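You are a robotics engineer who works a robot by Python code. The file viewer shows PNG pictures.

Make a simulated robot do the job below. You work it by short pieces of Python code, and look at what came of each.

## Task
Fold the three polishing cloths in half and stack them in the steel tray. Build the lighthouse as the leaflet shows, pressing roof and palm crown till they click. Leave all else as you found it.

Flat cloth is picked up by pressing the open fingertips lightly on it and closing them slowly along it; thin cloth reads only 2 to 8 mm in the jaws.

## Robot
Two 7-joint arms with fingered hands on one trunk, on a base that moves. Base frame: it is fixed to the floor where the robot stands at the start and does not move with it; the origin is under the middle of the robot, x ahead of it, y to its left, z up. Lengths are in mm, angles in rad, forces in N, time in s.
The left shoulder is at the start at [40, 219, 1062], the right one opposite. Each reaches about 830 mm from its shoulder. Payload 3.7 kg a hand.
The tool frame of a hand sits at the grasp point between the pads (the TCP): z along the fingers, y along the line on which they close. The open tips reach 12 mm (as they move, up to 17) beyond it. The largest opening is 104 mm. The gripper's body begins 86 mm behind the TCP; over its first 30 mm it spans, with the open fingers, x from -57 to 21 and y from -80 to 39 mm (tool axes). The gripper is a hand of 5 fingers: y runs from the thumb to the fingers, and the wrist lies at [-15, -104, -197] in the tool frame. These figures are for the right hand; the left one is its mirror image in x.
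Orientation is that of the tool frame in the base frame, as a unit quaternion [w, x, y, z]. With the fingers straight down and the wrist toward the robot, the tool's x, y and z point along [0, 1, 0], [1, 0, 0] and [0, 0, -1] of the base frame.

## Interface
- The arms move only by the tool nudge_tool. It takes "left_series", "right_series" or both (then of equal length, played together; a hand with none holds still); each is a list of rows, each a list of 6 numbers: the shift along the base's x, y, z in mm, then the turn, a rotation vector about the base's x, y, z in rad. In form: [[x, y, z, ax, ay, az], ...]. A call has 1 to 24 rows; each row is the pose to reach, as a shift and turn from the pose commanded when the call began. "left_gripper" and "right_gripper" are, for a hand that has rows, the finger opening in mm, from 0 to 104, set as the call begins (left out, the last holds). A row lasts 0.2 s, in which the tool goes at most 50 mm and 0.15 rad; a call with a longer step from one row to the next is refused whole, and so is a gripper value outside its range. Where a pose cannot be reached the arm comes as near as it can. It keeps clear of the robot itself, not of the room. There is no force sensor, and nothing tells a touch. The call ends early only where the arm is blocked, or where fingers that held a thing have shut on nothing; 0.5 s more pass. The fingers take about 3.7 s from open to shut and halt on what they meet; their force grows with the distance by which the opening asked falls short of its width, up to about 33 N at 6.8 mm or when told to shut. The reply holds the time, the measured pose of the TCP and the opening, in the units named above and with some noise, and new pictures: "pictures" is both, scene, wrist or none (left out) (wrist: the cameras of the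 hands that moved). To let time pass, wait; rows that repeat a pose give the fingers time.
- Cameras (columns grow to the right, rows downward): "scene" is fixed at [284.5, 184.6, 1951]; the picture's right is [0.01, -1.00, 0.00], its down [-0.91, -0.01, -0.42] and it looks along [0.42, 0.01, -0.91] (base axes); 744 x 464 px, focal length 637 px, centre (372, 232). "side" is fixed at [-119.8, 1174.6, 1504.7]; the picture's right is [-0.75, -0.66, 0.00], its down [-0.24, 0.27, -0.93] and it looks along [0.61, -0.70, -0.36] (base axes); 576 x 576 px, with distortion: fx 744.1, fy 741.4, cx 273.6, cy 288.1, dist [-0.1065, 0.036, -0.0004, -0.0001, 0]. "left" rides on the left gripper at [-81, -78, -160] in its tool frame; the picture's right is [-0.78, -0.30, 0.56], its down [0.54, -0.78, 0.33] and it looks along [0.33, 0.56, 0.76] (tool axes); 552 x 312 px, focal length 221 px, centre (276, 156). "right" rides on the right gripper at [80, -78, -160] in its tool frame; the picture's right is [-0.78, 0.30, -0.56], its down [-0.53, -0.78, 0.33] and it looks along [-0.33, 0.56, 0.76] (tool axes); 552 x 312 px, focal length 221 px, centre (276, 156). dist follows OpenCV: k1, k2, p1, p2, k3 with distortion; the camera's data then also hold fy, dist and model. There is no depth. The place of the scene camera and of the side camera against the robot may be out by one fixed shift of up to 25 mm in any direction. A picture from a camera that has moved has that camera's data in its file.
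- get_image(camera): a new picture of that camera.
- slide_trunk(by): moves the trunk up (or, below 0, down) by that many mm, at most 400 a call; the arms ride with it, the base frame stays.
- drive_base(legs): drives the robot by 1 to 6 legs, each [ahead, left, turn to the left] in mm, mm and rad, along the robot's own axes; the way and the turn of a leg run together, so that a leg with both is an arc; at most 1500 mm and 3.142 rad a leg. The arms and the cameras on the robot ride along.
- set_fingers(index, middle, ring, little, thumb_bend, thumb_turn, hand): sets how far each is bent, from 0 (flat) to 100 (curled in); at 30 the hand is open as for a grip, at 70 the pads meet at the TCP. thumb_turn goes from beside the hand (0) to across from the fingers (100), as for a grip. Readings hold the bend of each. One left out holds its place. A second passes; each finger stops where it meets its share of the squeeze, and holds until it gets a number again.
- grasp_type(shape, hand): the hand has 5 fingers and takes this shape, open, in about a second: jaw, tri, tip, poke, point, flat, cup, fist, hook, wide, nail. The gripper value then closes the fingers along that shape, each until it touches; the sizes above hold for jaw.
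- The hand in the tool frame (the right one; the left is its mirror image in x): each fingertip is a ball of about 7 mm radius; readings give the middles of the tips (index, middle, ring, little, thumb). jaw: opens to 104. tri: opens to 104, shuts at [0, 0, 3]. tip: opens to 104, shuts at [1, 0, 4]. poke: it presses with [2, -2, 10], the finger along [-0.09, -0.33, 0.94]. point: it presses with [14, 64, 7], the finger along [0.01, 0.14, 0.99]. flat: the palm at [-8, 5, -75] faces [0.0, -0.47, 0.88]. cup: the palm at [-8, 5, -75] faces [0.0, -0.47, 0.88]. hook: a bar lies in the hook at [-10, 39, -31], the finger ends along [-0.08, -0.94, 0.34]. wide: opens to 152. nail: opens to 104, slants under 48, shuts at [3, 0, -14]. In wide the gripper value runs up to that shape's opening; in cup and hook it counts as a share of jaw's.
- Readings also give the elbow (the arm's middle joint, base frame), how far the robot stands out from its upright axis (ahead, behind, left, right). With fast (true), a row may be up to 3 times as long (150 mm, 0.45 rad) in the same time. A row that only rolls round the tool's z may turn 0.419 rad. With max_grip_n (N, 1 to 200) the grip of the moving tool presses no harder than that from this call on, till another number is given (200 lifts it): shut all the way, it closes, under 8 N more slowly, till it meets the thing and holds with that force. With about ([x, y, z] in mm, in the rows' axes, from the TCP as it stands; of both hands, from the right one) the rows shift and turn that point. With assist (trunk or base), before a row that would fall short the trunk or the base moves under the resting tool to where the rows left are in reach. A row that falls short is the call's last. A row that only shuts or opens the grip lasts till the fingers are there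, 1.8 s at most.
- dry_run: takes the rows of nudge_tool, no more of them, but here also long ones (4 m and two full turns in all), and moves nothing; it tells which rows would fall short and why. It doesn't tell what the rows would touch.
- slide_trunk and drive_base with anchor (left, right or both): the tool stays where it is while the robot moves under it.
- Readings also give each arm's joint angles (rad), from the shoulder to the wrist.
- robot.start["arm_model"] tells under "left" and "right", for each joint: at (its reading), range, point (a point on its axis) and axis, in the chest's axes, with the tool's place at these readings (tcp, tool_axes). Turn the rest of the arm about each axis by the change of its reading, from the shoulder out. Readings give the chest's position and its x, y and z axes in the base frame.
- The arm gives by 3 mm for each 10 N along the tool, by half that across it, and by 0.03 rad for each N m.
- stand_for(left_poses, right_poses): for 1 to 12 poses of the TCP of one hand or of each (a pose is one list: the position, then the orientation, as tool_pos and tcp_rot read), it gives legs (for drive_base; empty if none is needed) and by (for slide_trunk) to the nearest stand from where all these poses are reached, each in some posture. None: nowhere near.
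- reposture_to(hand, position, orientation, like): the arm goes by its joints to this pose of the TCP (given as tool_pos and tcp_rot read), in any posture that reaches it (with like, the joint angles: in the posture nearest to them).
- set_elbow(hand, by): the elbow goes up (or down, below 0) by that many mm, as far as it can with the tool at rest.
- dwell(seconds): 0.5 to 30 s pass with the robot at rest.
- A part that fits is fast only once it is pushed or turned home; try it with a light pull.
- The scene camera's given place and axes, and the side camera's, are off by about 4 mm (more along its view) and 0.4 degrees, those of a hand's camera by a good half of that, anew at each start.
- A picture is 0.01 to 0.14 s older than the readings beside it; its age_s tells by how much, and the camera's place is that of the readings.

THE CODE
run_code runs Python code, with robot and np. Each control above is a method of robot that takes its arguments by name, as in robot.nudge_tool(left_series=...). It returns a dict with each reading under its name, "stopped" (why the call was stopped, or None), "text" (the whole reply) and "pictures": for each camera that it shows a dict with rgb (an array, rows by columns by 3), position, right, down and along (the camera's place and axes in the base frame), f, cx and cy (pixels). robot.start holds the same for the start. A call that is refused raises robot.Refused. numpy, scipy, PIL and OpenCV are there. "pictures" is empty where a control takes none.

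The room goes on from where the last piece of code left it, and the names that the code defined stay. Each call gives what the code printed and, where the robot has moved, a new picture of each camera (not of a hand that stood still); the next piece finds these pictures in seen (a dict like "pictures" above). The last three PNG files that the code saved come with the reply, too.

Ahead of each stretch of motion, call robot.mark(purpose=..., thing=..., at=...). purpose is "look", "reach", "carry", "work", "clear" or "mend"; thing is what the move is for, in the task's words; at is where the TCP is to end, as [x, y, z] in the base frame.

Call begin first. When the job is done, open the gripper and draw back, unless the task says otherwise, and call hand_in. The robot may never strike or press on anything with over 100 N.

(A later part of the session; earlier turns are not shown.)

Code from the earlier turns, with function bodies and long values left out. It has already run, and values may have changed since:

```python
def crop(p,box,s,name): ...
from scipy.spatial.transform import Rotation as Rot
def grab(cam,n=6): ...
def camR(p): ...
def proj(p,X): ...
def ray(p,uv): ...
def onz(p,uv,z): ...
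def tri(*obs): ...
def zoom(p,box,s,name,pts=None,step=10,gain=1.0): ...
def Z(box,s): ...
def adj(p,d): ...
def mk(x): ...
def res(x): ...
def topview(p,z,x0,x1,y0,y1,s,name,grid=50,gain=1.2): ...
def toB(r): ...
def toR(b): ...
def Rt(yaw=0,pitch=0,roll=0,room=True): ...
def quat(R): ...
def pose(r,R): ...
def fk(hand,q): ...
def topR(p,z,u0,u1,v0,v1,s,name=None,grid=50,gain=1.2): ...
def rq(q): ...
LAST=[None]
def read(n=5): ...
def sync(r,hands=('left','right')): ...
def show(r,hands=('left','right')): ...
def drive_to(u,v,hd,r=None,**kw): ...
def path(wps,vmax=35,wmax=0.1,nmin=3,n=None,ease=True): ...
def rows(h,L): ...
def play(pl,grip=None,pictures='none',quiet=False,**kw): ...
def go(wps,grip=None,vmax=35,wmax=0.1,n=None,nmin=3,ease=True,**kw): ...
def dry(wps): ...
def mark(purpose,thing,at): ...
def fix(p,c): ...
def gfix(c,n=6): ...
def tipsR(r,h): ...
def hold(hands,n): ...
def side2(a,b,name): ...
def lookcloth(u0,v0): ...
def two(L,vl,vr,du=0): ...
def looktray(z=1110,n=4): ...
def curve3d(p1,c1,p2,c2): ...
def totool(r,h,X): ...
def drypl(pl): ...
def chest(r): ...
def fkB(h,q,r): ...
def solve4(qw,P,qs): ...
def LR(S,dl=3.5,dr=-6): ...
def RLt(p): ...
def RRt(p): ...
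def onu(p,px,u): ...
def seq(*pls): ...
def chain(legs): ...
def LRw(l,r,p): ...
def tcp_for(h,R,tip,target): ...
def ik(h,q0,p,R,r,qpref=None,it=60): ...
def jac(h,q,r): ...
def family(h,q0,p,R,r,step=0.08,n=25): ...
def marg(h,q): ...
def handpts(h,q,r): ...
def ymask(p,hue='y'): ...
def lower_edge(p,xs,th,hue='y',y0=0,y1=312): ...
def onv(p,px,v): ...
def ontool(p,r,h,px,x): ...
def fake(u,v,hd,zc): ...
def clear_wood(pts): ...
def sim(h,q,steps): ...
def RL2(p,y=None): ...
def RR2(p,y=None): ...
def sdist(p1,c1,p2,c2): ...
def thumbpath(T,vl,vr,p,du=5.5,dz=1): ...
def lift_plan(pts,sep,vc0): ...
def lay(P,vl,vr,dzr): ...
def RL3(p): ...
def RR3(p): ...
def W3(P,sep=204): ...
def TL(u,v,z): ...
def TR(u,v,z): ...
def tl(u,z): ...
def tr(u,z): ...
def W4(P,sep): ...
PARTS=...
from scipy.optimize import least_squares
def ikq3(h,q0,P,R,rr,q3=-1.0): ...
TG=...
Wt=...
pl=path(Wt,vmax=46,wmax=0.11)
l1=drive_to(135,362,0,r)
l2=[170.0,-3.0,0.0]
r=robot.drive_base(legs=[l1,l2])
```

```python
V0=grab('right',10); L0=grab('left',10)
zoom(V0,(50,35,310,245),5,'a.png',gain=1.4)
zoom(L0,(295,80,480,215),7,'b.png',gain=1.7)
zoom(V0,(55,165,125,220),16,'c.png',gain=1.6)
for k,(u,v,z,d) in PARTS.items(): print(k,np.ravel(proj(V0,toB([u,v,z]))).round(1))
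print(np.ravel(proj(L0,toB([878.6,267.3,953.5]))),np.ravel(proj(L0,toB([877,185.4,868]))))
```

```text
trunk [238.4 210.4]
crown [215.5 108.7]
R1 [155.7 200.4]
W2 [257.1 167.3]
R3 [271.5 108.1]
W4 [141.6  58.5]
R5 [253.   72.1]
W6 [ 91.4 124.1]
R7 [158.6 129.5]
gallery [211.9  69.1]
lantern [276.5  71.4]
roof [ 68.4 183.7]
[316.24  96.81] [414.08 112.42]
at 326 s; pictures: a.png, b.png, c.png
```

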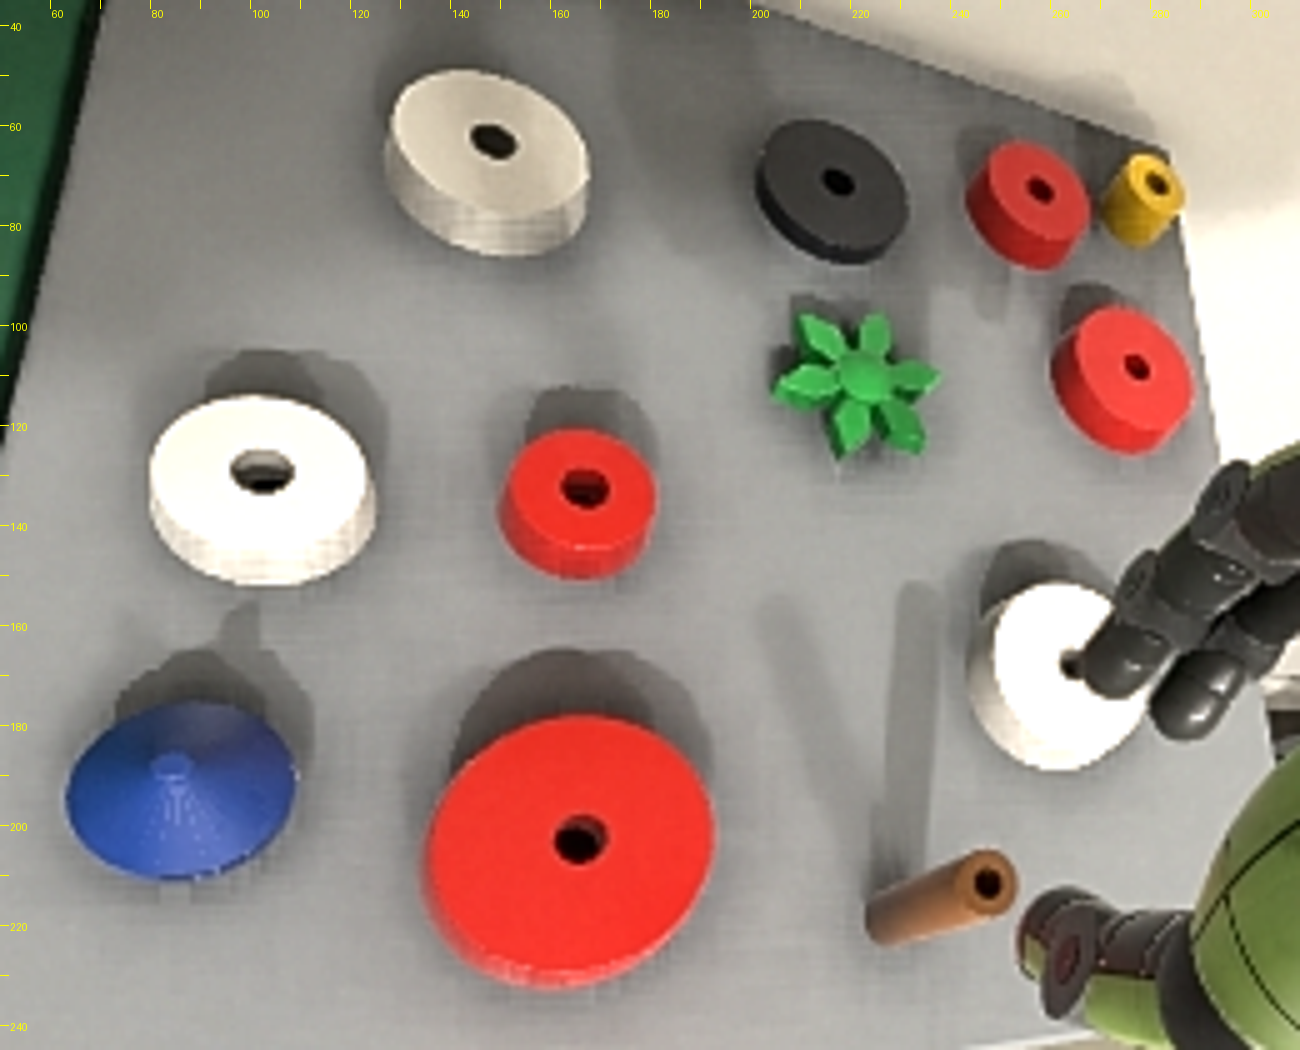

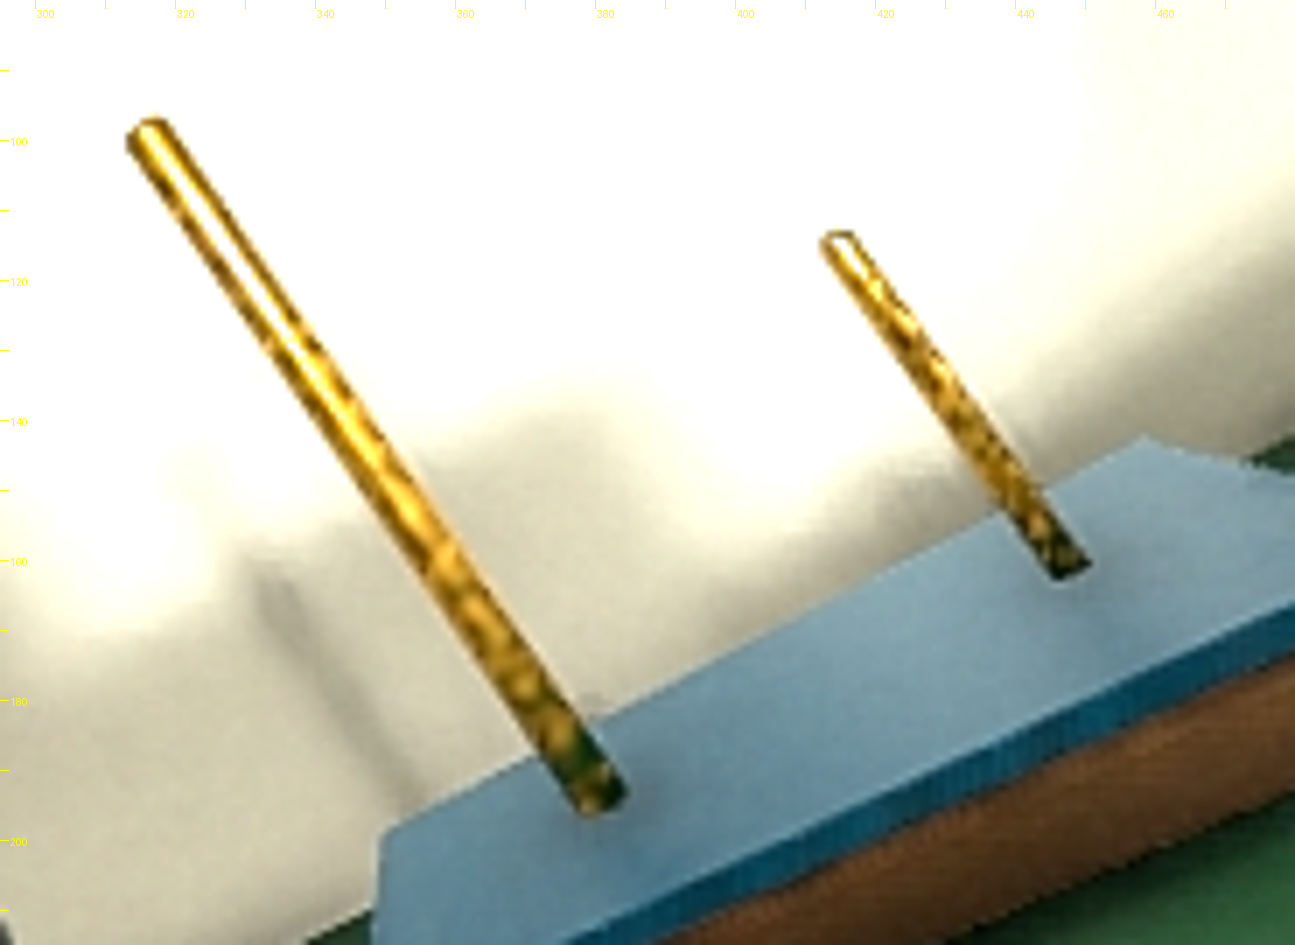

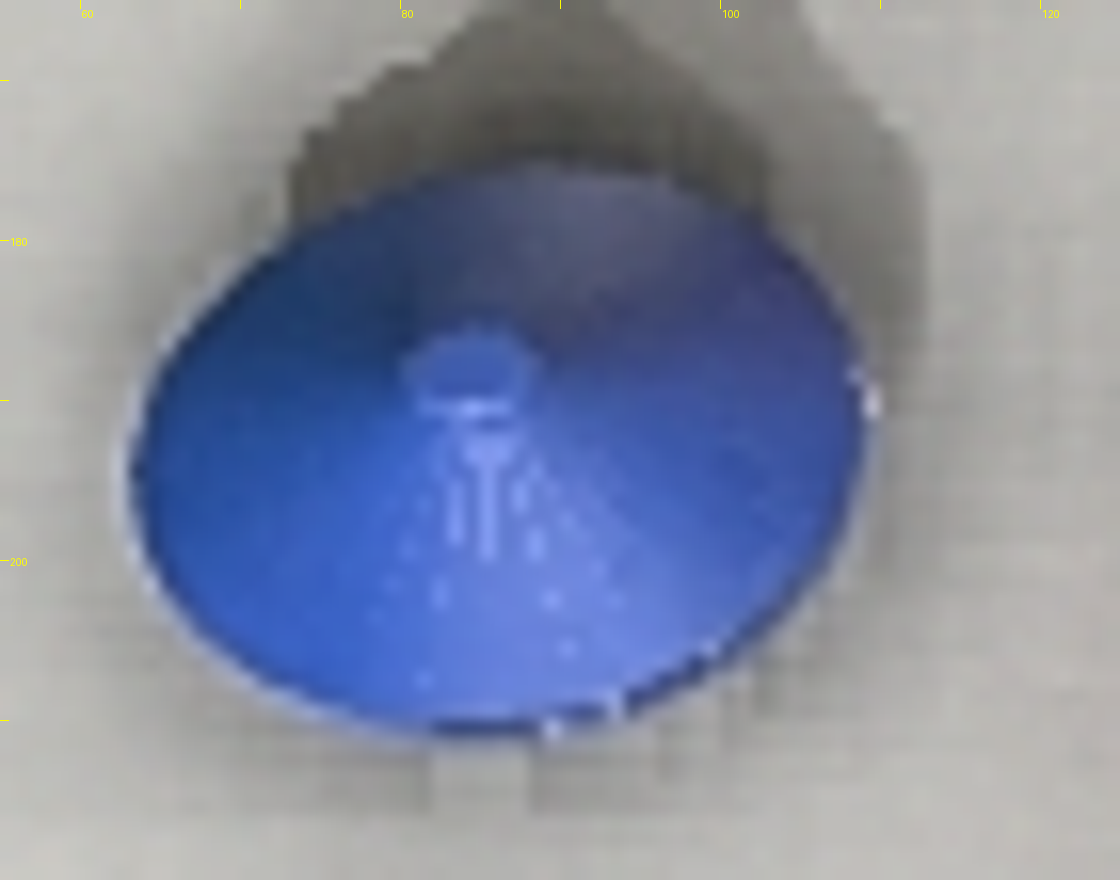

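```python
V0=grab('right',8); S0=gfix('scene',6)
r=LAST[0]; print(r['right_tool_pos'],r['right_tcp_rot'],r['right_fingertips'],r['right_width'])
print({k:v for k,v in V0.items() if k!='rgb'})
tp=np.array(r['right_tool_pos'])+rq(r['right_tcp_rot']).apply(r['right_fingertips'])
zoom(V0,(0,0,552,312),2.5,'a.png',pts=proj(V0,tp),step=20)
zoom(S0,(300,100,600,400),4,'b.png',step=20)
zoom(V0,(180,120,360,260),7,'c.png',pts=proj(V0,tp))
```

```text
[682.8, -57.4, 903.5] [-0.002, 0.822, 0.569, 0.001] [[8.0, 23.4, 4.2], [-8.6, 25.2, 3.9], [-24.7, -6.9, -55.2], [-36.3, -8.4, -61.6], [-0.2, -25.5, 3.7]] 34.9
{'position': array([ 637.2,   45.1, 1063.9]), 'right': array([ 0.  , -0.83,  0.55]), 'down': array([-0.92, -0.23, -0.33]), 'along': array([ 0.4 , -0.5 , -0.76]), 'f': 221.3, 'cx': 276.0, 'cy': 156.0, 'age_s': 0.116}
at 326 s; pictures: a.png, b.png, c.png
```

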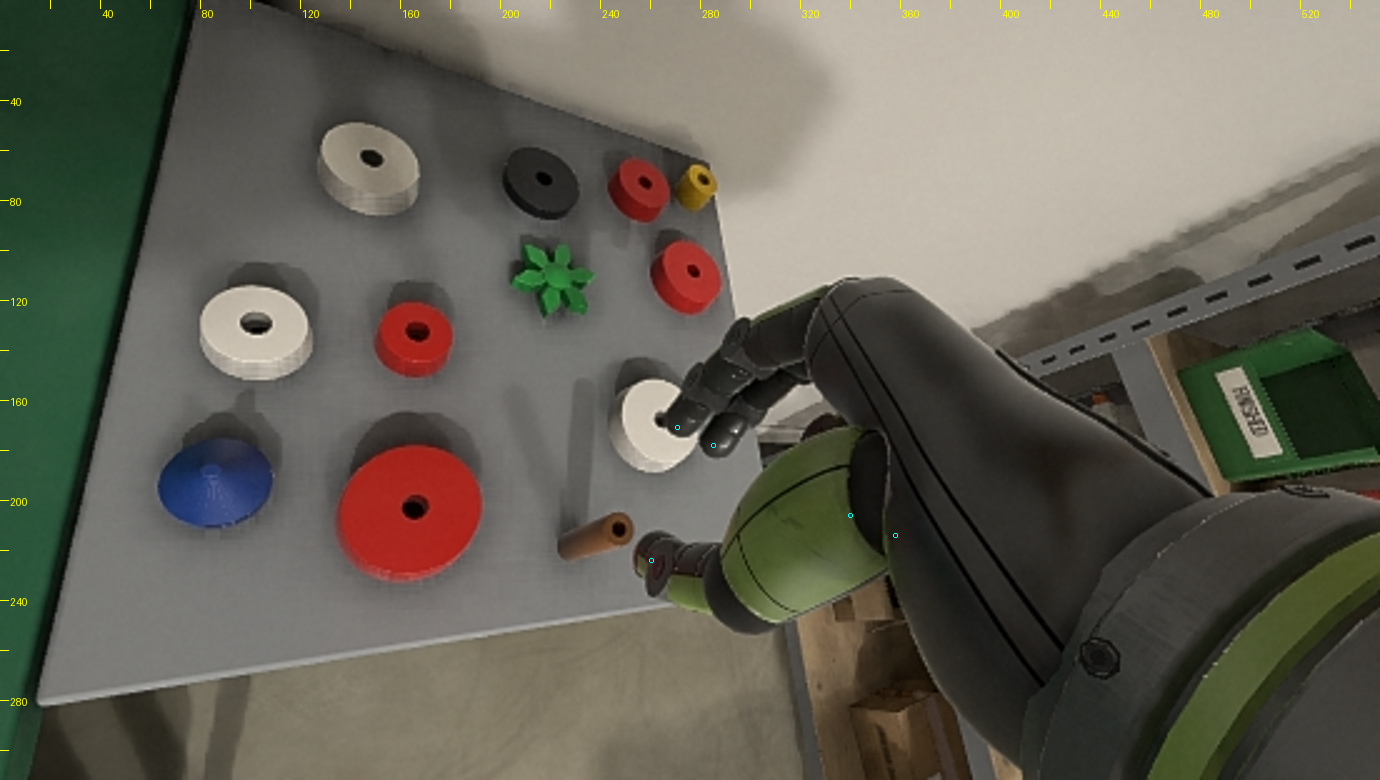

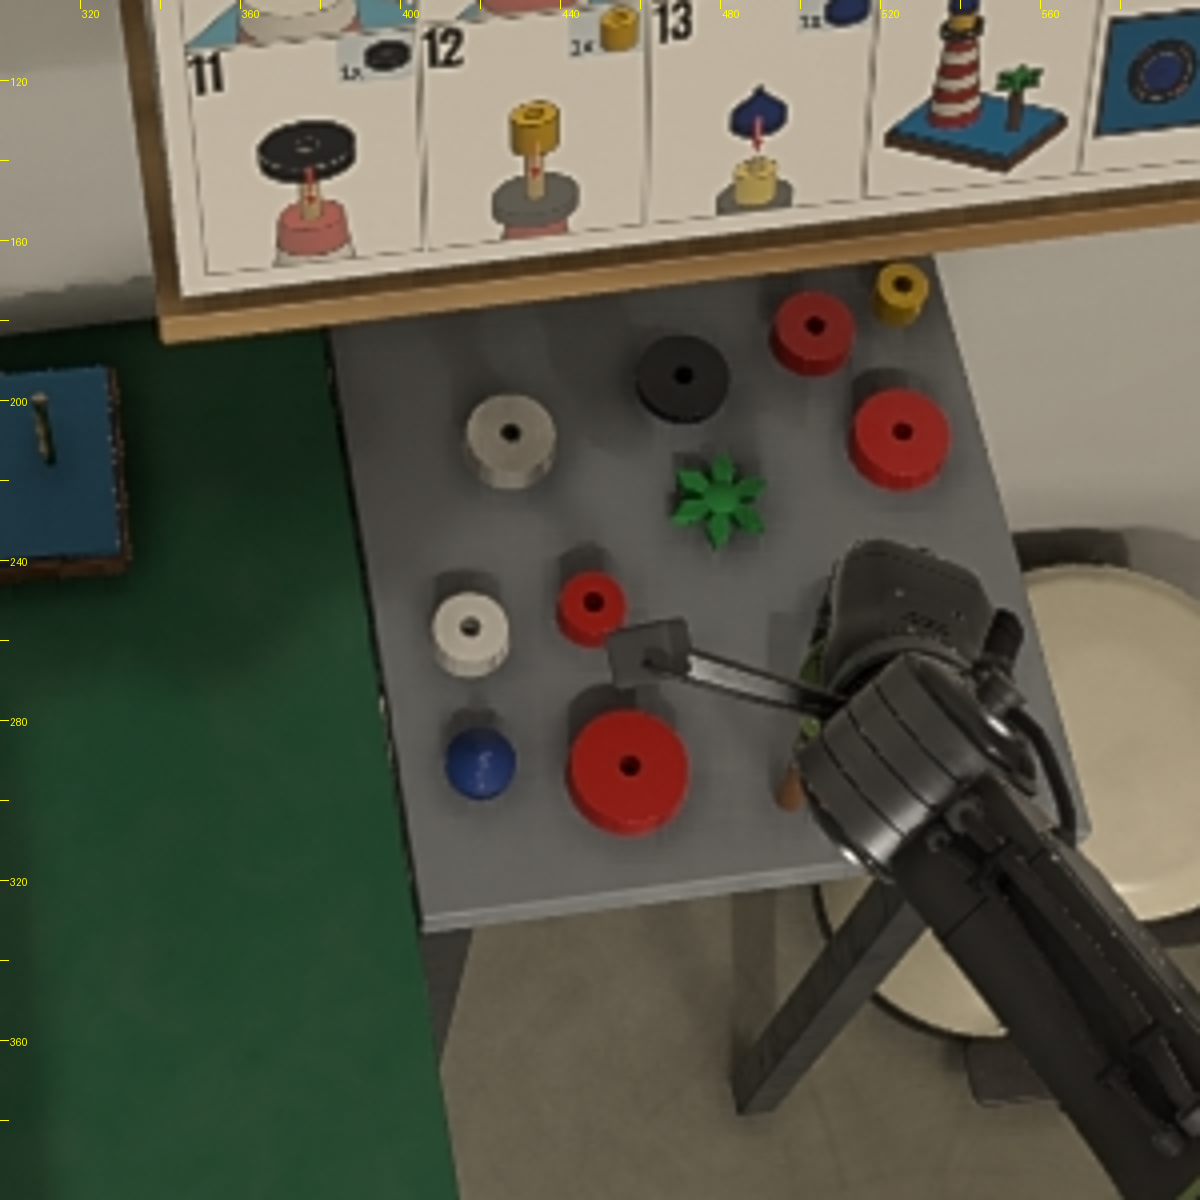

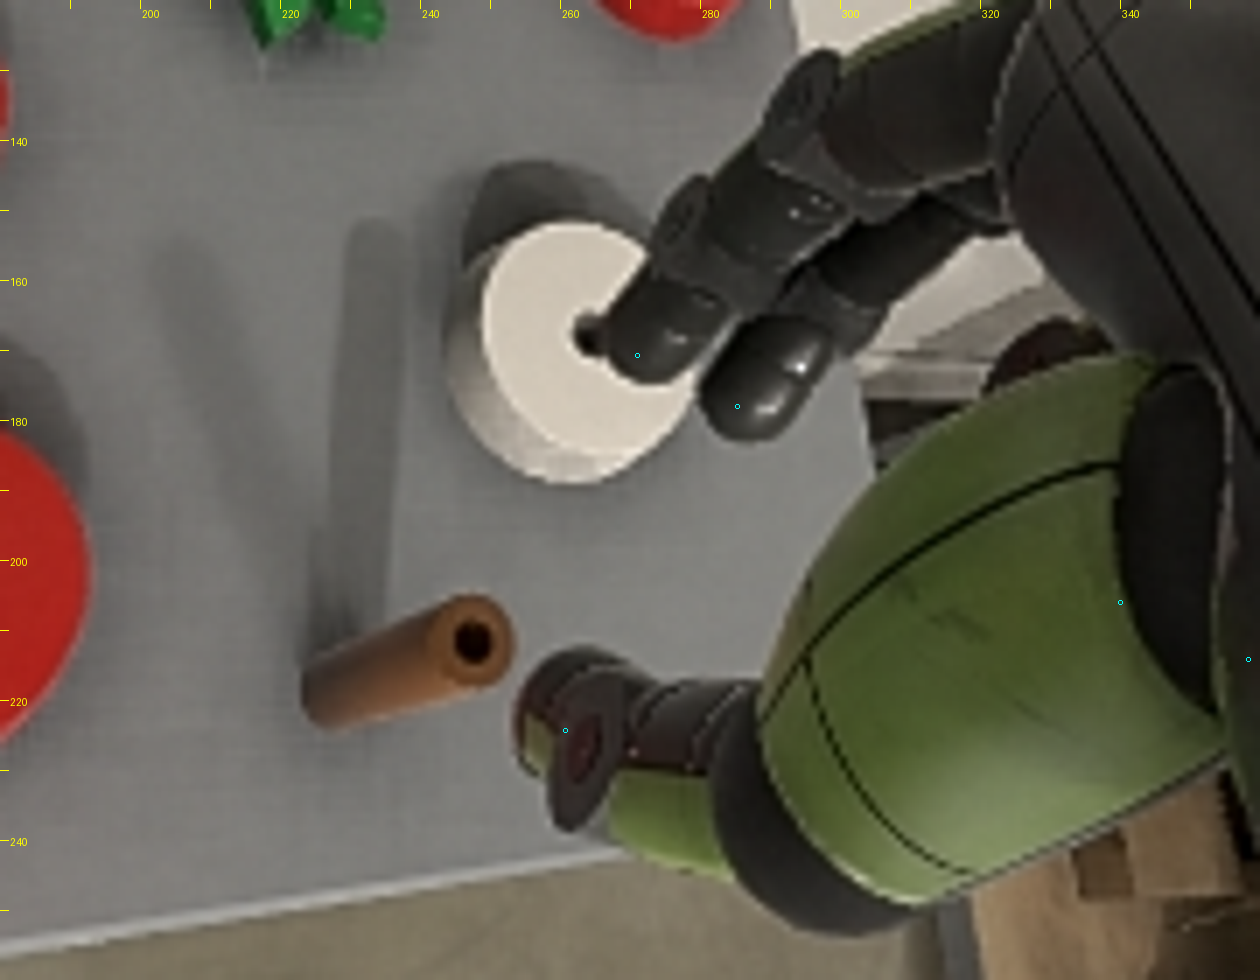

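```python
from scipy.optimize import least_squares
obs0={'trunk':(247.5,211.7),'R1':(166,202.8),'W6':(102.4,129.3),'R7':(167,132.4),'W4':(148.6,63.4),'gallery':(217.6,71.3),'R5':(258,72.8),'lantern':(281.4,71.8),'R3':(277.3,108.3),'W2':(264.4,167.5)}
def camadj(p,x):
    q=dict(p); Rd=Rot.from_rotvec(x[3:6])
    q['position']=np.array(p['position'])+x[:3]
    for k in('right','down','along'): q[k]=Rd.apply(p[k])
    return q
def pnp(p,obs,pr=(8,0.02)):
    X=np.array([toB(PARTS[k][:3]) for k in obs]); U=np.array([obs[k] for k in obs])
    f=lambda x: np.r_[((proj(camadj(p,x),X)-U)/0.6).ravel(),x[:3]/pr[0],x[3:]/pr[1]]
    s=least_squares(f,np.zeros(6)); q=camadj(p,s.x)
    print('dpos room',toR(s.x[:3]).round(1),'drot room',toR(s.x[3:]).round(4)); print(dict(zip(obs,(proj(q,X)-U).round(1).tolist())))
    return q,s.x
V0c,x0=pnp(V0,obs0)
# fingertips: observed
to=np.array([(273.5,167.5),(287.2,175.6),(262.5,221)])
print(to-proj(V0,tp[[0,1,4]]))
for k in obs0: print(k,toR(onz(V0,np.array(obs0[k])-[2,-2.9],PARTS[k][2])).round(1),PARTS[k][:3])
```

```text
dpos room [ 1.3  2.7 -0.7] drot room [ 0.03 -0.01 -0.01]
{'trunk': [-0.1, -0.3], 'R1': [0.1, 0.0], 'W6': [-0.1, -0.1], 'R7': [0.1, 0.4], 'W4': [0.2, -0.3], 'gallery': [-0.2, -0.1], 'R5': [0.0, 0.1], 'lantern': [-0.1, -0.2], 'R3': [-0.1, 0.1], 'W2': [0.0, 0.4]}
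[[ 2.47 -3.31]
 [ 1.87 -2.46]
 [ 1.74 -3.34]]
trunk [ 660.8 -157.1  837. ] (665.7, -148.9, 837)
R1 [679.5 -81.4 793.8] (685.3, -73, 793.8)
W6 [757.2 -17.3 793.7] (765, -9, 793.7)
R7 [763.6 -78.1 793.8] (770.1, -70.9, 793.8)
W4 [857.1 -52.1 793.5] (867.1, -45.9, 793.5)
gallery [ 883.8 -145.4  787.5] (891.6, -139.6, 787.5)
R5 [ 902.5 -216.5  793.5] (908.3, -211.1, 793.5)
lantern [ 917.3 -264.5  800.2] (922.6, -258.5, 800.2)
R3 [ 838.3 -249.   793.8] (842.7, -241.6, 793.8)
W2 [ 728.1 -211.4  793.5] (732.3, -202.8, 793.5)
at 326 s; pictures: none, as the robot has not moved
```

```python
np.set_printoptions(precision=3,suppress=True)
print(V0['right'],V0['down'],V0['along'],toR(x0[3:]))
DC=np.array([1.8,-2.65,0.])   # observed cam coords = told cam coords + DC
def cam2told(p,c):   # observed camera coords -> told base frame
    return np.array(p['position'])+(np.atleast_2d(c)-DC)@camR(p)
def true2told(pc,p,X):
    c=(np.atleast_2d(X)-pc['position'])@camR(pc).T
    return cam2told(p,c)
def fixm(p):
    q=dict(p); q['position']=np.array(p['position'])-DC@camR(p); return q
for k in PARTS:
    X=toB(PARTS[k][:3]); Xb=toB(list(PARTS[k][:2])+[778.5])
    print(k,PARTS[k][:3],toR(true2told(V0c,V0,X))[0].round(1),toR(true2told(V0c,V0,Xb))[0].round(1))
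print(proj(V0c,toB([665.7,-148.9,778.5])))
```

```text
[ 0.005 -0.833  0.553] [-0.915 -0.226 -0.333] [ 0.403 -0.504 -0.764] [ 0.029 -0.008 -0.01 ]
trunk (665.7, -148.9, 837) [ 661.4 -156.6  838.8] [ 661.  -158.3  780.4]
crown (819, -143, 790) [ 814.3 -150.6  790.5] [ 814.2 -151.   779. ]
R1 (685.3, -73, 793.8) [680.  -81.8 793.3] [679.9 -82.3 778. ]
W2 (732.3, -202.8, 793.5) [ 728.2 -211.1  796.4] [ 728.1 -211.6  781.4]
R3 (842.7, -241.6, 793.8) [ 839.  -248.9  797. ] [ 838.9 -249.3  781.7]
W4 (867.1, -45.9, 793.5) [861.5 -53.  790.9] [861.4 -53.5 775.9]
R5 (908.3, -211.1, 793.5) [ 904.3 -217.8  795.3] [ 904.2 -218.2  780.3]
W6 (765, -9, 793.7) [759.1 -17.1 790.8] [759.  -17.5 775.6]
R7 (770.1, -70.9, 793.8) [764.8 -78.9 792.6] [764.7 -79.4 777.3]
gallery (891.6, -139.6, 787.5) [ 886.9 -146.6  787.4] [ 886.8 -146.9  778.4]
lantern (922.6, -258.5, 800.2) [ 919.1 -264.8  803.2] [ 918.9 -265.4  781.5]
roof (698, -3, 809) [692.1 -11.3 806.4] [691.9 -12.2 775.9]
[228.236 218.067]
at 326 s; pictures: none, as the robot has not moved
```

```python
topR(fixm(V0),778.5,600,1000,-320,80,2.4,'a.png')
topR(V0c,778.5,600,1000,-320,80,2.4,'b.png')
topR(S0,778.5,600,1000,-320,80,2.4,'c.png')
```

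```text
at 326 s; pictures: a.png, b.png, c.png
```

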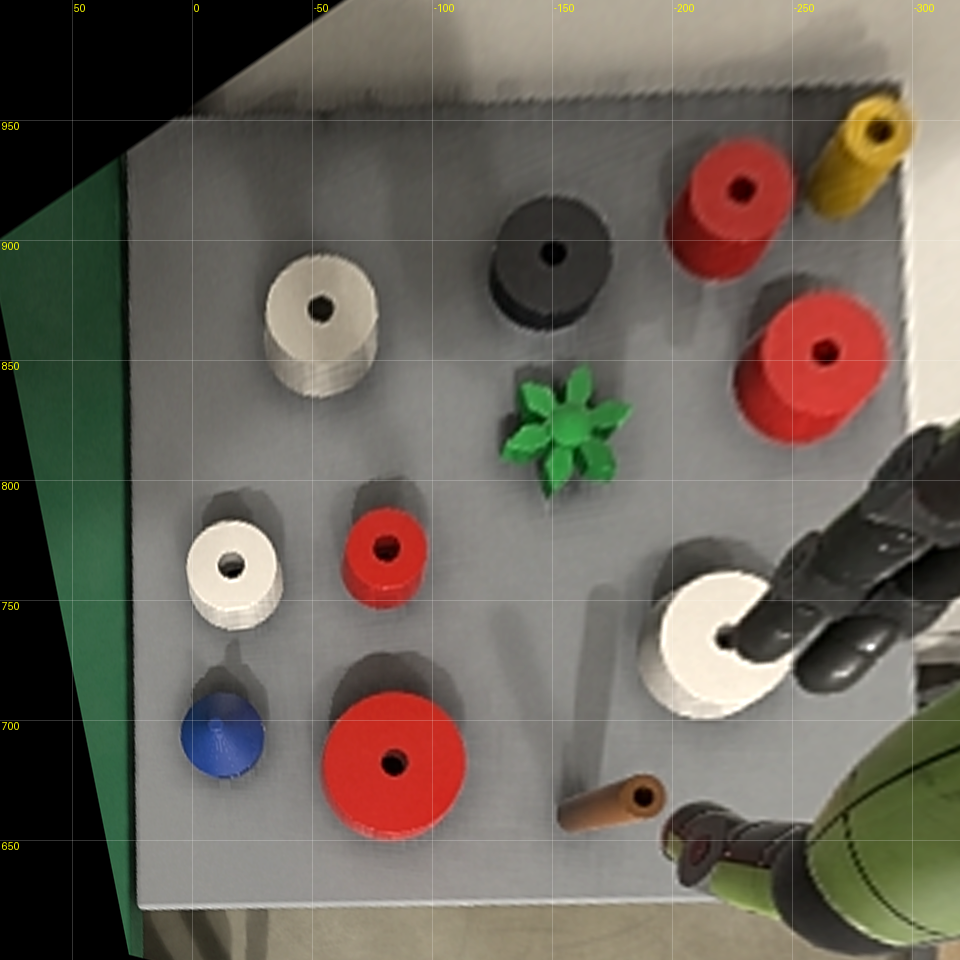

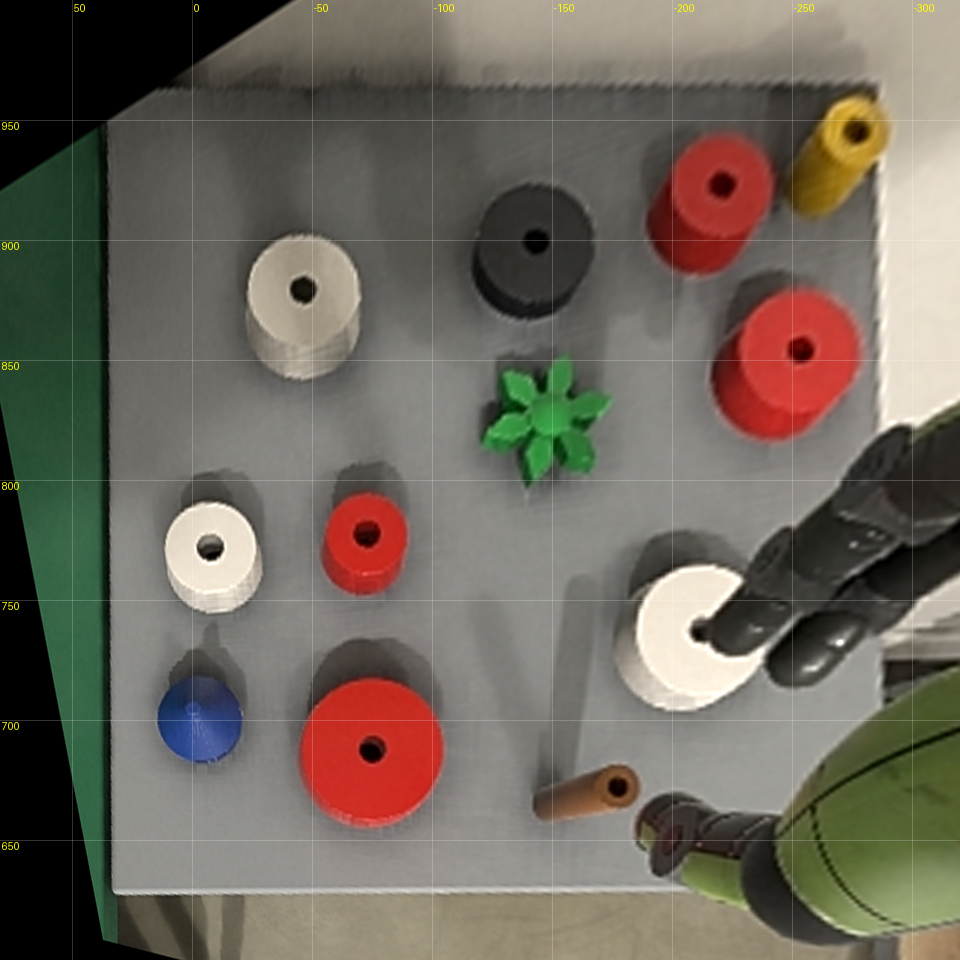

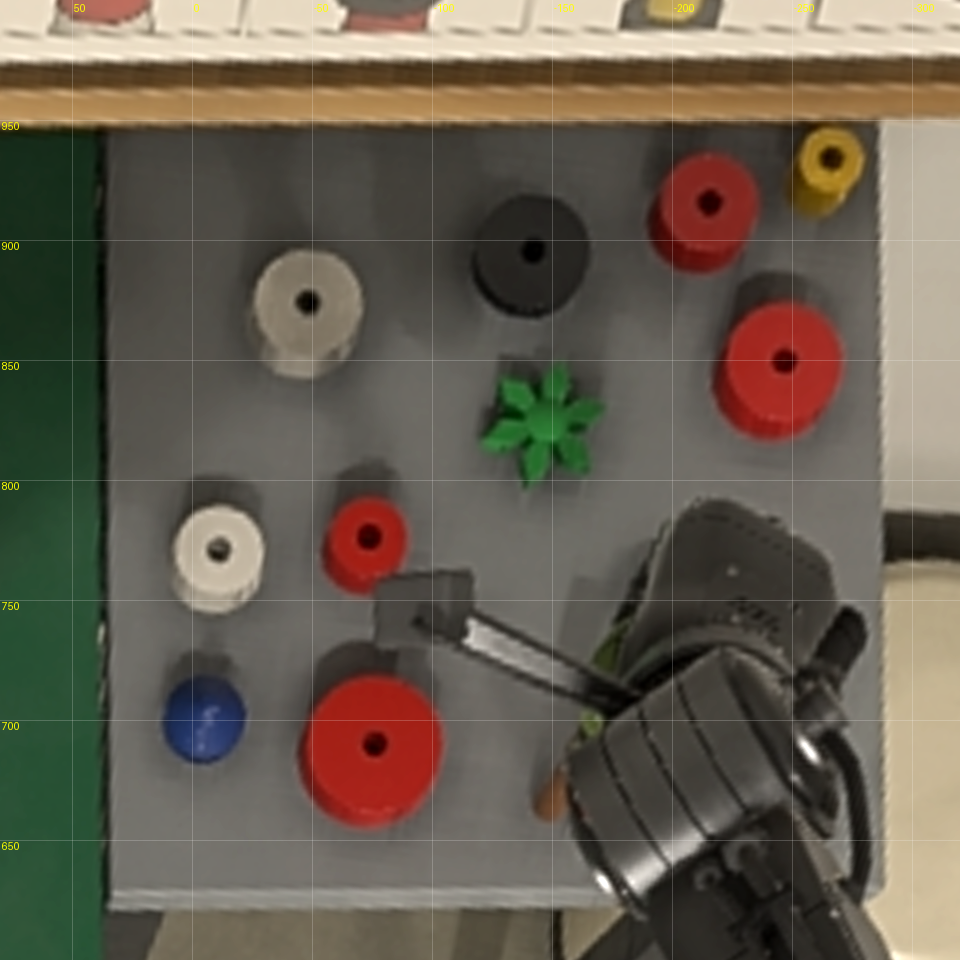

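```python
def handtrue(pc,p,r,h='right'):
    c=(np.array(r[h+'_tool_pos'])-p['position'])@camR(p).T+DC
    T=pc['position']+c@camR(pc)
    Rd=Rot.from_matrix(camR(pc).T@camR(p))
    off=toR(T-np.array(r[h+'_tool_pos']))
    print('true TCP',toR(T).round(1),'offset',off.round(1),'drot',toR(Rd.as_rotvec()).round(3))
    return off,Rd
OFF,RD=handtrue(V0c,V0,LAST[0])
Rlev=Rot.from_rotvec(RD.as_rotvec()*np.array([1,1,0])*0.9).inv()
Rg=Rlev*Rt(-0.5,0,0)
tgt=np.array([665.7,-148.9,821])-OFF-toR(Rt(-0.5,0,0).apply([-0.2,0.8,0]))
print(tgt)
mark('reach','palm trunk',tgt)
r=go({'right':[(tgt+[0,0,45],Rg),(tgt,Rg)]},vmax=25)
V1=grab('right',6)
tp=np.array(r['right_tool_pos'])+rq(r['right_tcp_rot']).apply(r['right_fingertips'])
zoom(V1,(0,0,552,312),2.5,'a.png',pts=proj(fixm(V1),tp),step=20)
ax=[np.array(r['right_tool_pos'])+rq(r['right_tcp_rot']).apply([-0.2,0.8,z]) for z in (-16,4,42.5)]
zoom(V1,(200,140,340,250),8,'c.png',pts=proj(fixm(V1),np.r_[tp[[0,1,4]],ax]))
```

```text
true TCP [ 672.2 -145.   901.8] offset [ 3.8  5.8 -1.7] drot [ 0.029 -0.008 -0.01 ]
[ 661.288 -154.134  822.656]
t 327.6 stopped None base [250.9, 399.3, 0.132] chest [252.6, 396.2, 1125.5]
right room [ 660.7 -154.4  823. ] err [-0.5 -0.2  0.3] rot [ 0.002 -0.003  0.004] w 34.9 elbow [ 323. -172. 1181.] q [0.508, 1.808, -1.061, 2.059, 0.705, -0.7, 1.37]
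   bend [56.0, 57.0, 95.0, 96.0, 56.0, 100.0] tips [[8.0, 23.4, 4.2], [-8.6, 25.2, 3.9], [-24.7, -6.9, -55.2], [-36.3, -8.4, -61.6], [-0.2, -25.5, 3.7]]
at 328 s; pictures: scene, right, side, a.png, c.png
```

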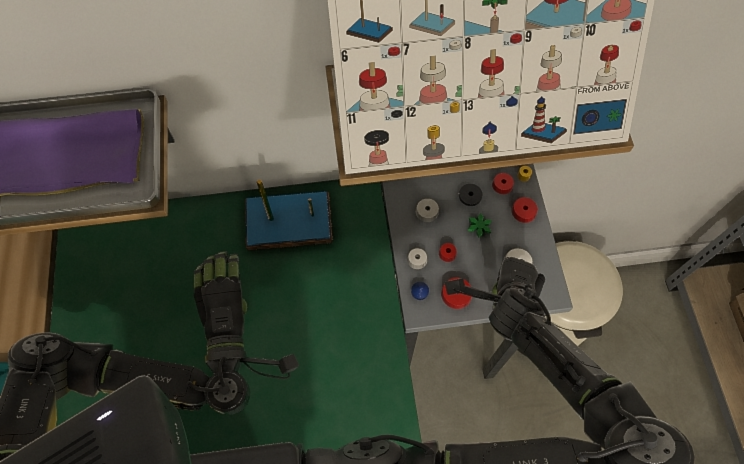

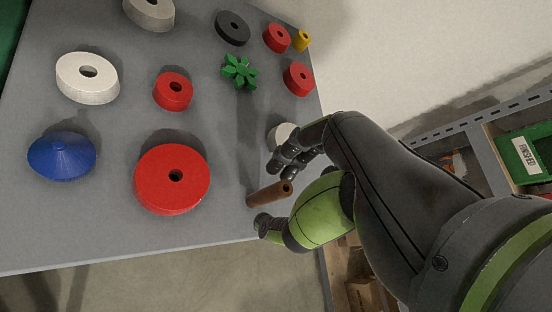

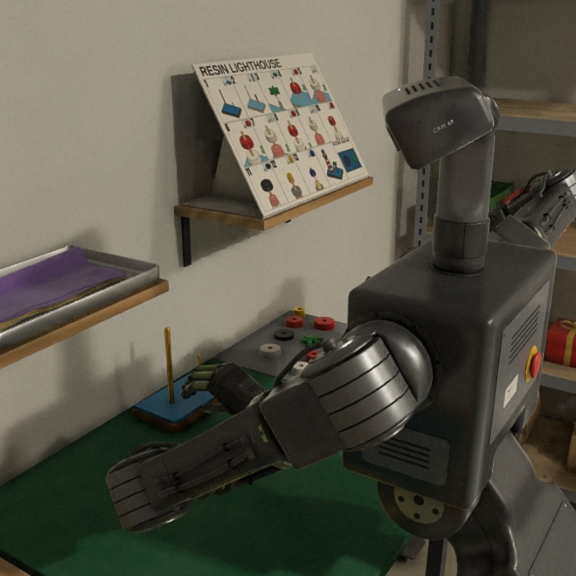

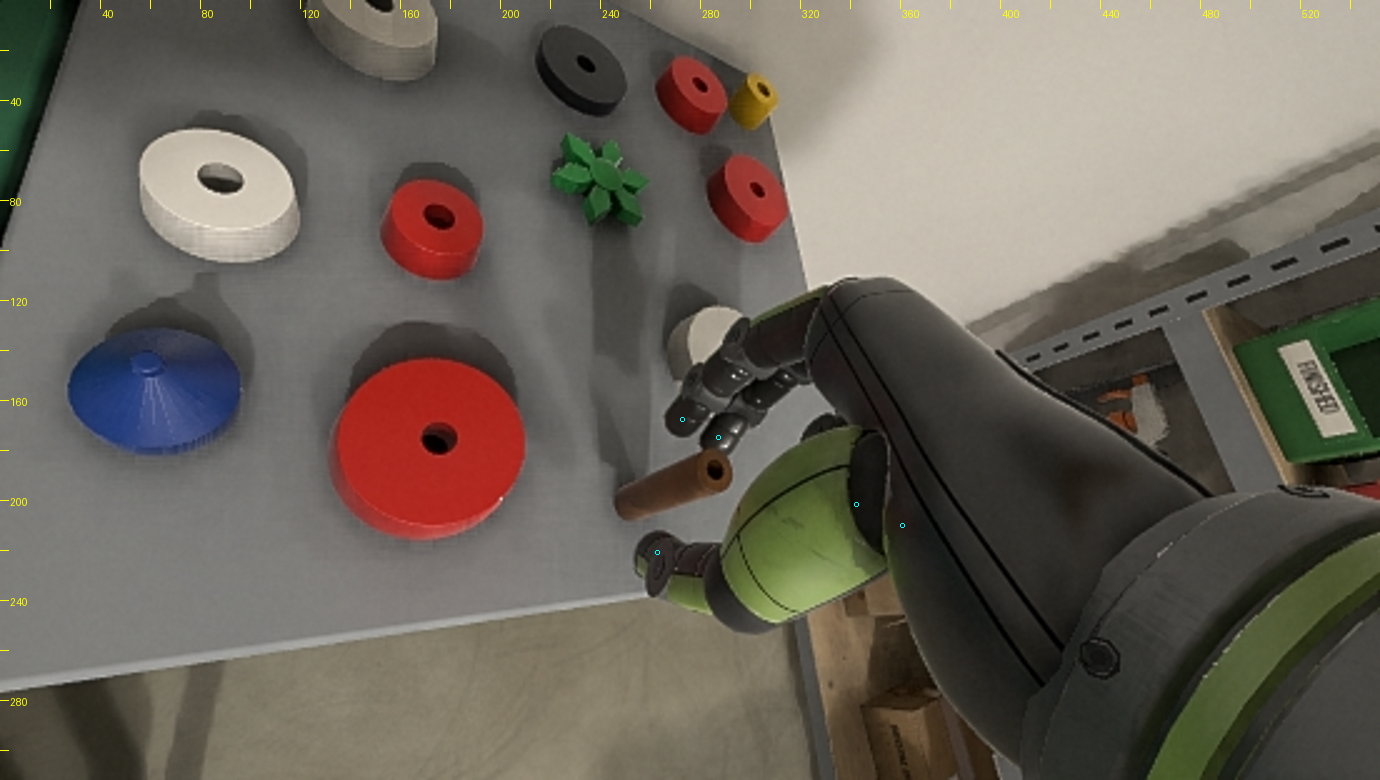

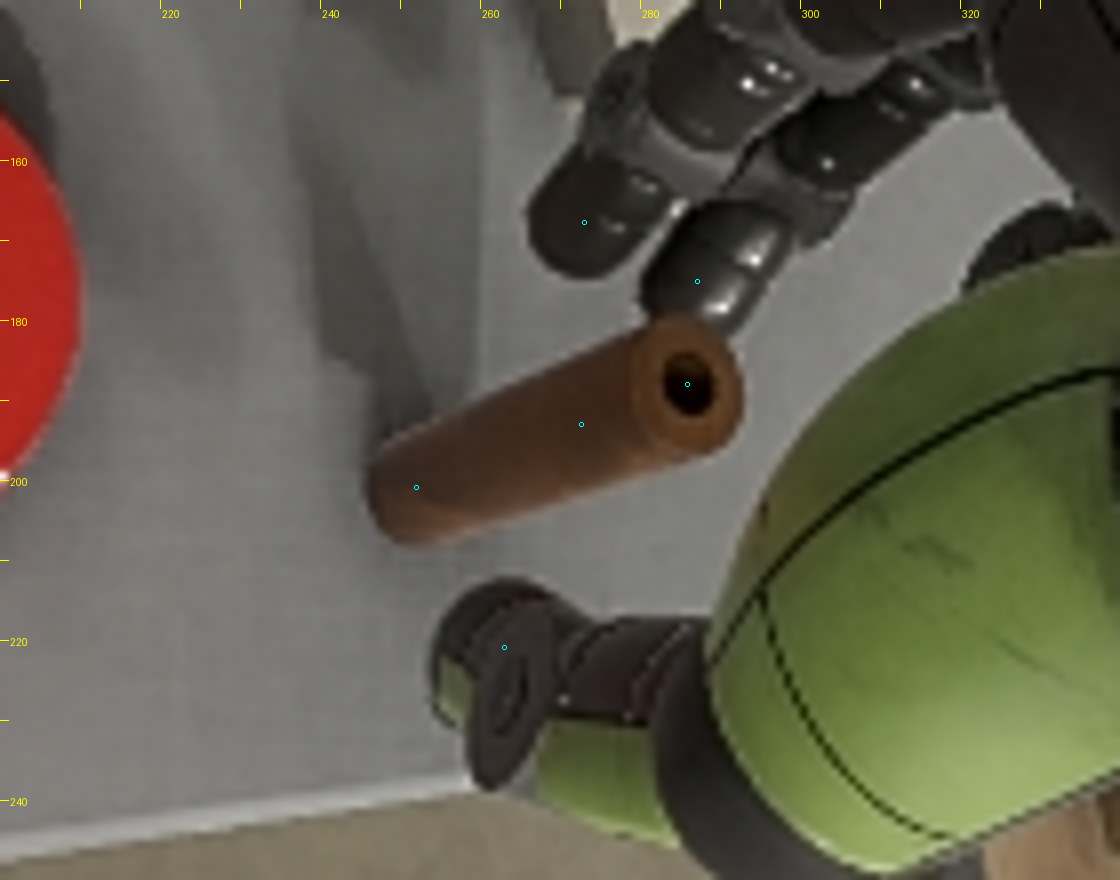

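```python
obs1={'trunk':(286,188),'R1':(175.6,175.6),'W6':(88.3,71.3),'R7':(175.6,86.8),'gallery':(234.4,25.6),'R5':(280,34),'lantern':(305.3,36.2),'R3':(303,76)}
V1c,x1=pnp(V1,obs1); OFF,RD=handtrue(V1c,V1,r); r1=r
r=play(hold(['right'],2),grip=0,max_grip_n=12)
V2=grab('right',6)
tp=np.array(r['right_tool_pos'])+rq(r['right_tcp_rot']).apply(r['right_fingertips'])
ax=[np.array(r['right_tool_pos'])+rq(r['right_tcp_rot']).apply([-0.2,0.8,z]) for z in (-16,4,42.5)]
zoom(V2,(200,140,340,250),8,'c.png',pts=proj(fixm(V2),np.r_[tp[[0,1,4]],ax]))
```

```text
dpos room [ 2.   3.4 -0.9] drot room [ 0.027 -0.007 -0.01 ]
{'trunk': [-0.1, 0.0], 'R1': [0.2, -0.1], 'W6': [-0.2, -0.1], 'R7': [0.2, 0.1], 'gallery': [-0.1, -0.0], 'R5': [0.1, 0.2], 'lantern': [0.1, -0.2], 'R3': [-0.2, 0.2]}
true TCP [ 665.1 -148.2  821.2] offset [ 4.3  6.2 -1.8] drot [ 0.027 -0.007 -0.01 ]
t 329.9 stopped None base [250.9, 399.3, 0.132] chest [252.6, 396.3, 1125.5]
right room [ 661.3 -155.   823.1] err [-0.  -0.9  0.4] rot [ 0.002 -0.003  0.002] w 5.5 elbow [ 323. -172. 1181.] q [0.508, 1.806, -1.059, 2.056, 0.709, -0.698, 1.367]
   bend [69.0, 70.0, 100.0, 100.0, 66.0, 100.0] tips [[9.4, 7.4, 4.3], [-9.2, 7.6, 4.2], [-25.4, -7.4, -61.7], [-36.2, -8.2, -68.7], [0.0, -14.2, 3.0]]
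at 330 s; pictures: scene, right, side, c.png
```

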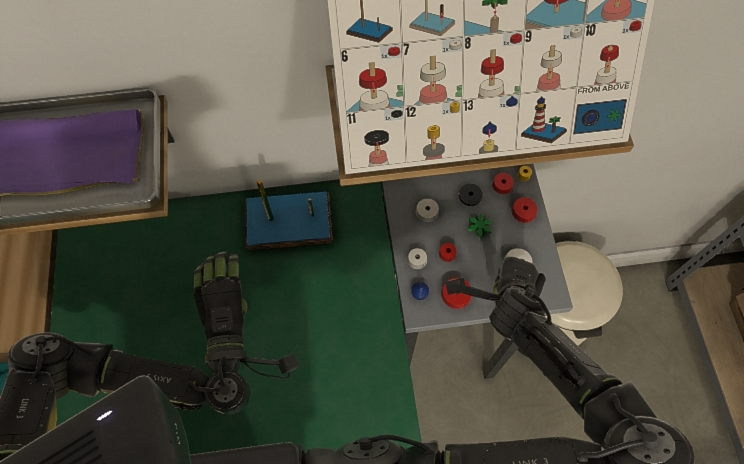

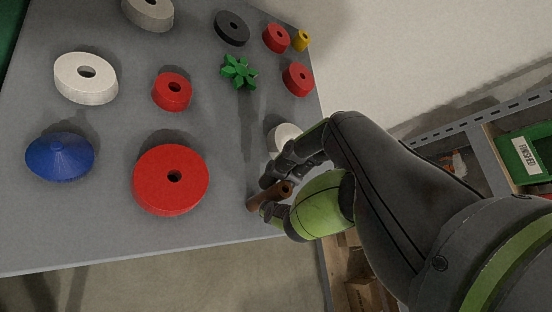

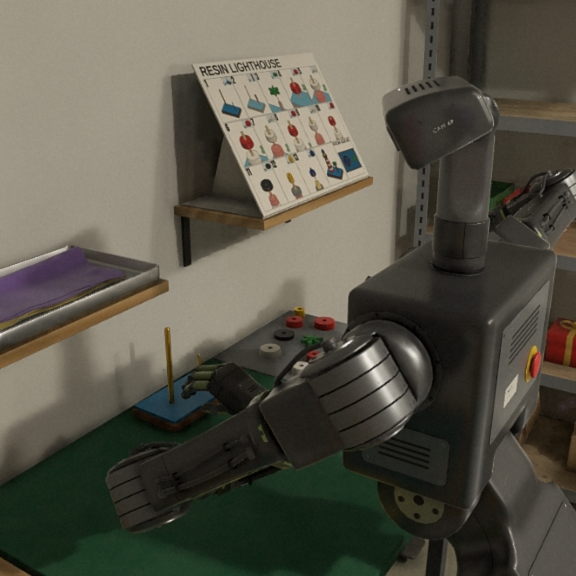

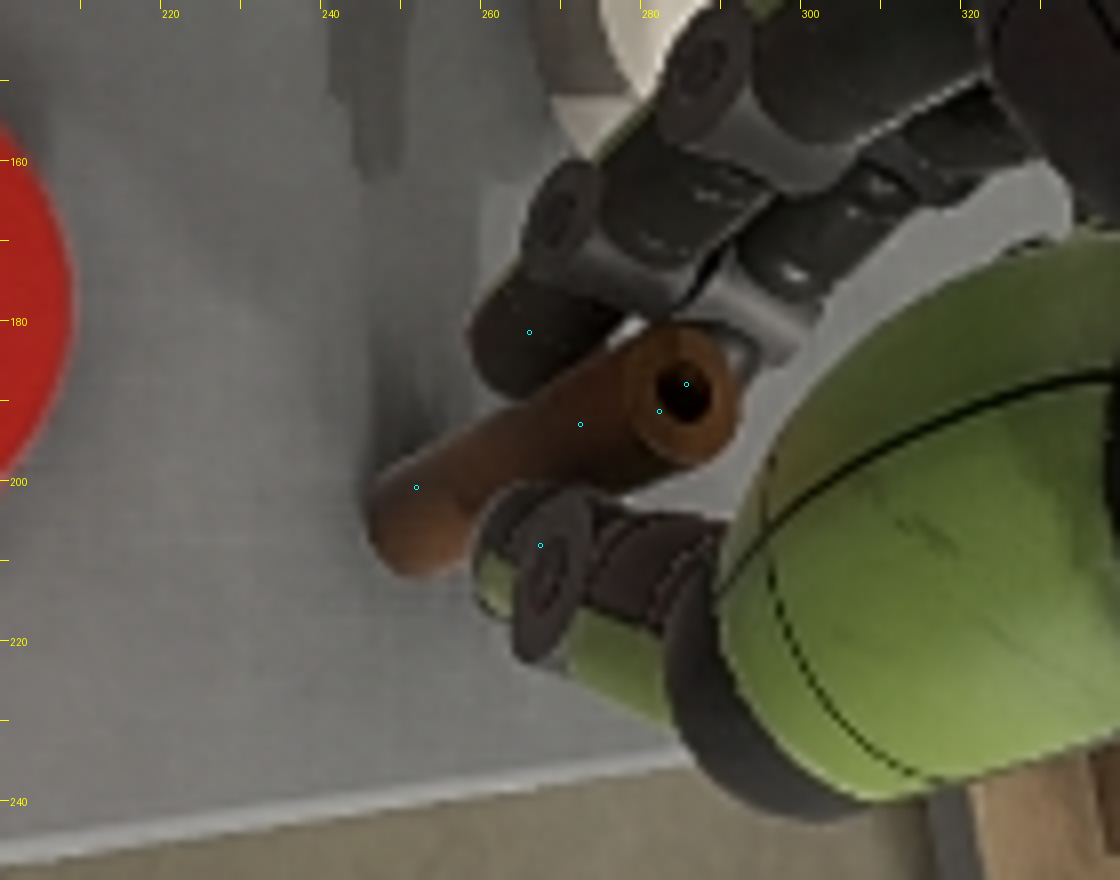

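```python
def boxd(P,lo,hi):
    P=np.atleast_2d(P); return np.linalg.norm(np.maximum(0,np.maximum(np.array(lo)-P,P-np.array(hi))),axis=1)
SH=([761,-400,1118],[970,127,1137]); TR=([760,388,1088],[970,900,1150])
def clearR(pl,step=1,verbose=True):
    r=LAST[0]; q=np.array(r['right_joint angles']); out=[]
    for p,R in pl['right'][::step]+[pl['right'][-1]]:
        q=ik('right',q,p,R,r); hp,pts=handpts('right',q,r)
        el=pts[3]; wr=toR(p+R.apply([-15,-104,-197])); fa=el+np.outer(np.linspace(0,1,30),wr-el)
        hb=toR(p+R.apply([[-15,-104*t,-80-117*t] for t in np.linspace(0,1,6)]))
        out.append([*toR(p),*el,boxd(fa,*SH).min(),boxd(hb,*SH).min(),boxd(hp[4],*SH)[0],boxd(hp[4],*TR)[0]])
    out=np.array(out)
    if verbose: print(out.round(0))
    print('min forearm,hand,cam,cam-tray',out[:,6:].min(0).round(0),'q',q.round(2))
    return out
print(handpts('right',np.array(r['right_joint angles']),r)[1].round(0), toR(r['right_elbow']))
for yaw in (-0.3,-0.15,0):
    Rp=Rlev*Rt(yaw,0.05,0)
    pl=path({'right':[([663,-150,880],Rlev*Rt(-0.5,0.02,0)),([730,60,915],Rlev*Rt(-0.4,0.05,0)),([830,170,925],Rp),([873,179,922],Rp)]},vmax=45)
    print(yaw,len(pl['right'])); clearR(pl,2,yaw==-0.3); drypl(pl)
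```

```text
[[ 342.  206. 1126.]
 [ 342.  138. 1126.]
 [ 331.   45. 1145.]
 [ 322. -175. 1179.]
 [ 402. -168. 1128.]
 [ 561. -114. 1021.]
 [ 590. -131.  977.]] [ 323.411 -172.025 1181.   ]
-0.3 14
[[ 661. -154.  831.  321. -174. 1181.  217.  211.  183.  460.]
 [ 663. -149.  881.  306. -168. 1205.  203.  181.  153.  446.]
 [ 680.  -88.  901.  324. -175. 1177.  187.  158.  135.  383.]
 [ 712.   16.  911.  412. -163. 1052.  158.  128.  107.  277.]
 [ 753.   98.  919.  505. -100.  992.  119.   93.  110.  189.]
 [ 816.  163.  925.  568.  -36.  986.   81.   68.  148.  119.]
 [ 866.  178.  923.  591.   -9.  994.   58.   73.  163.  105.]
 [ 873.  179.  922.  593.   -6.  995.   55.   74.  163.  104.]]
min forearm,hand,cam,cam-tray [ 55.  68. 107. 104.] q [ 1.05  0.52 -0.88  1.74  0.47 -1.74  1.04]
every row is in reach
-0.15 14
min forearm,hand,cam,cam-tray [ 45.  59. 107. 114.] q [ 1.03  0.56 -0.86  1.76  0.55 -1.65  0.91]
every row is in reach
0 15
min forearm,hand,cam,cam-tray [ 33.  42. 108. 126.] q [ 1.02  0.6  -0.84  1.76  0.63 -1.56  0.77]
every row is in reach
at 330 s; pictures: scene, side
```

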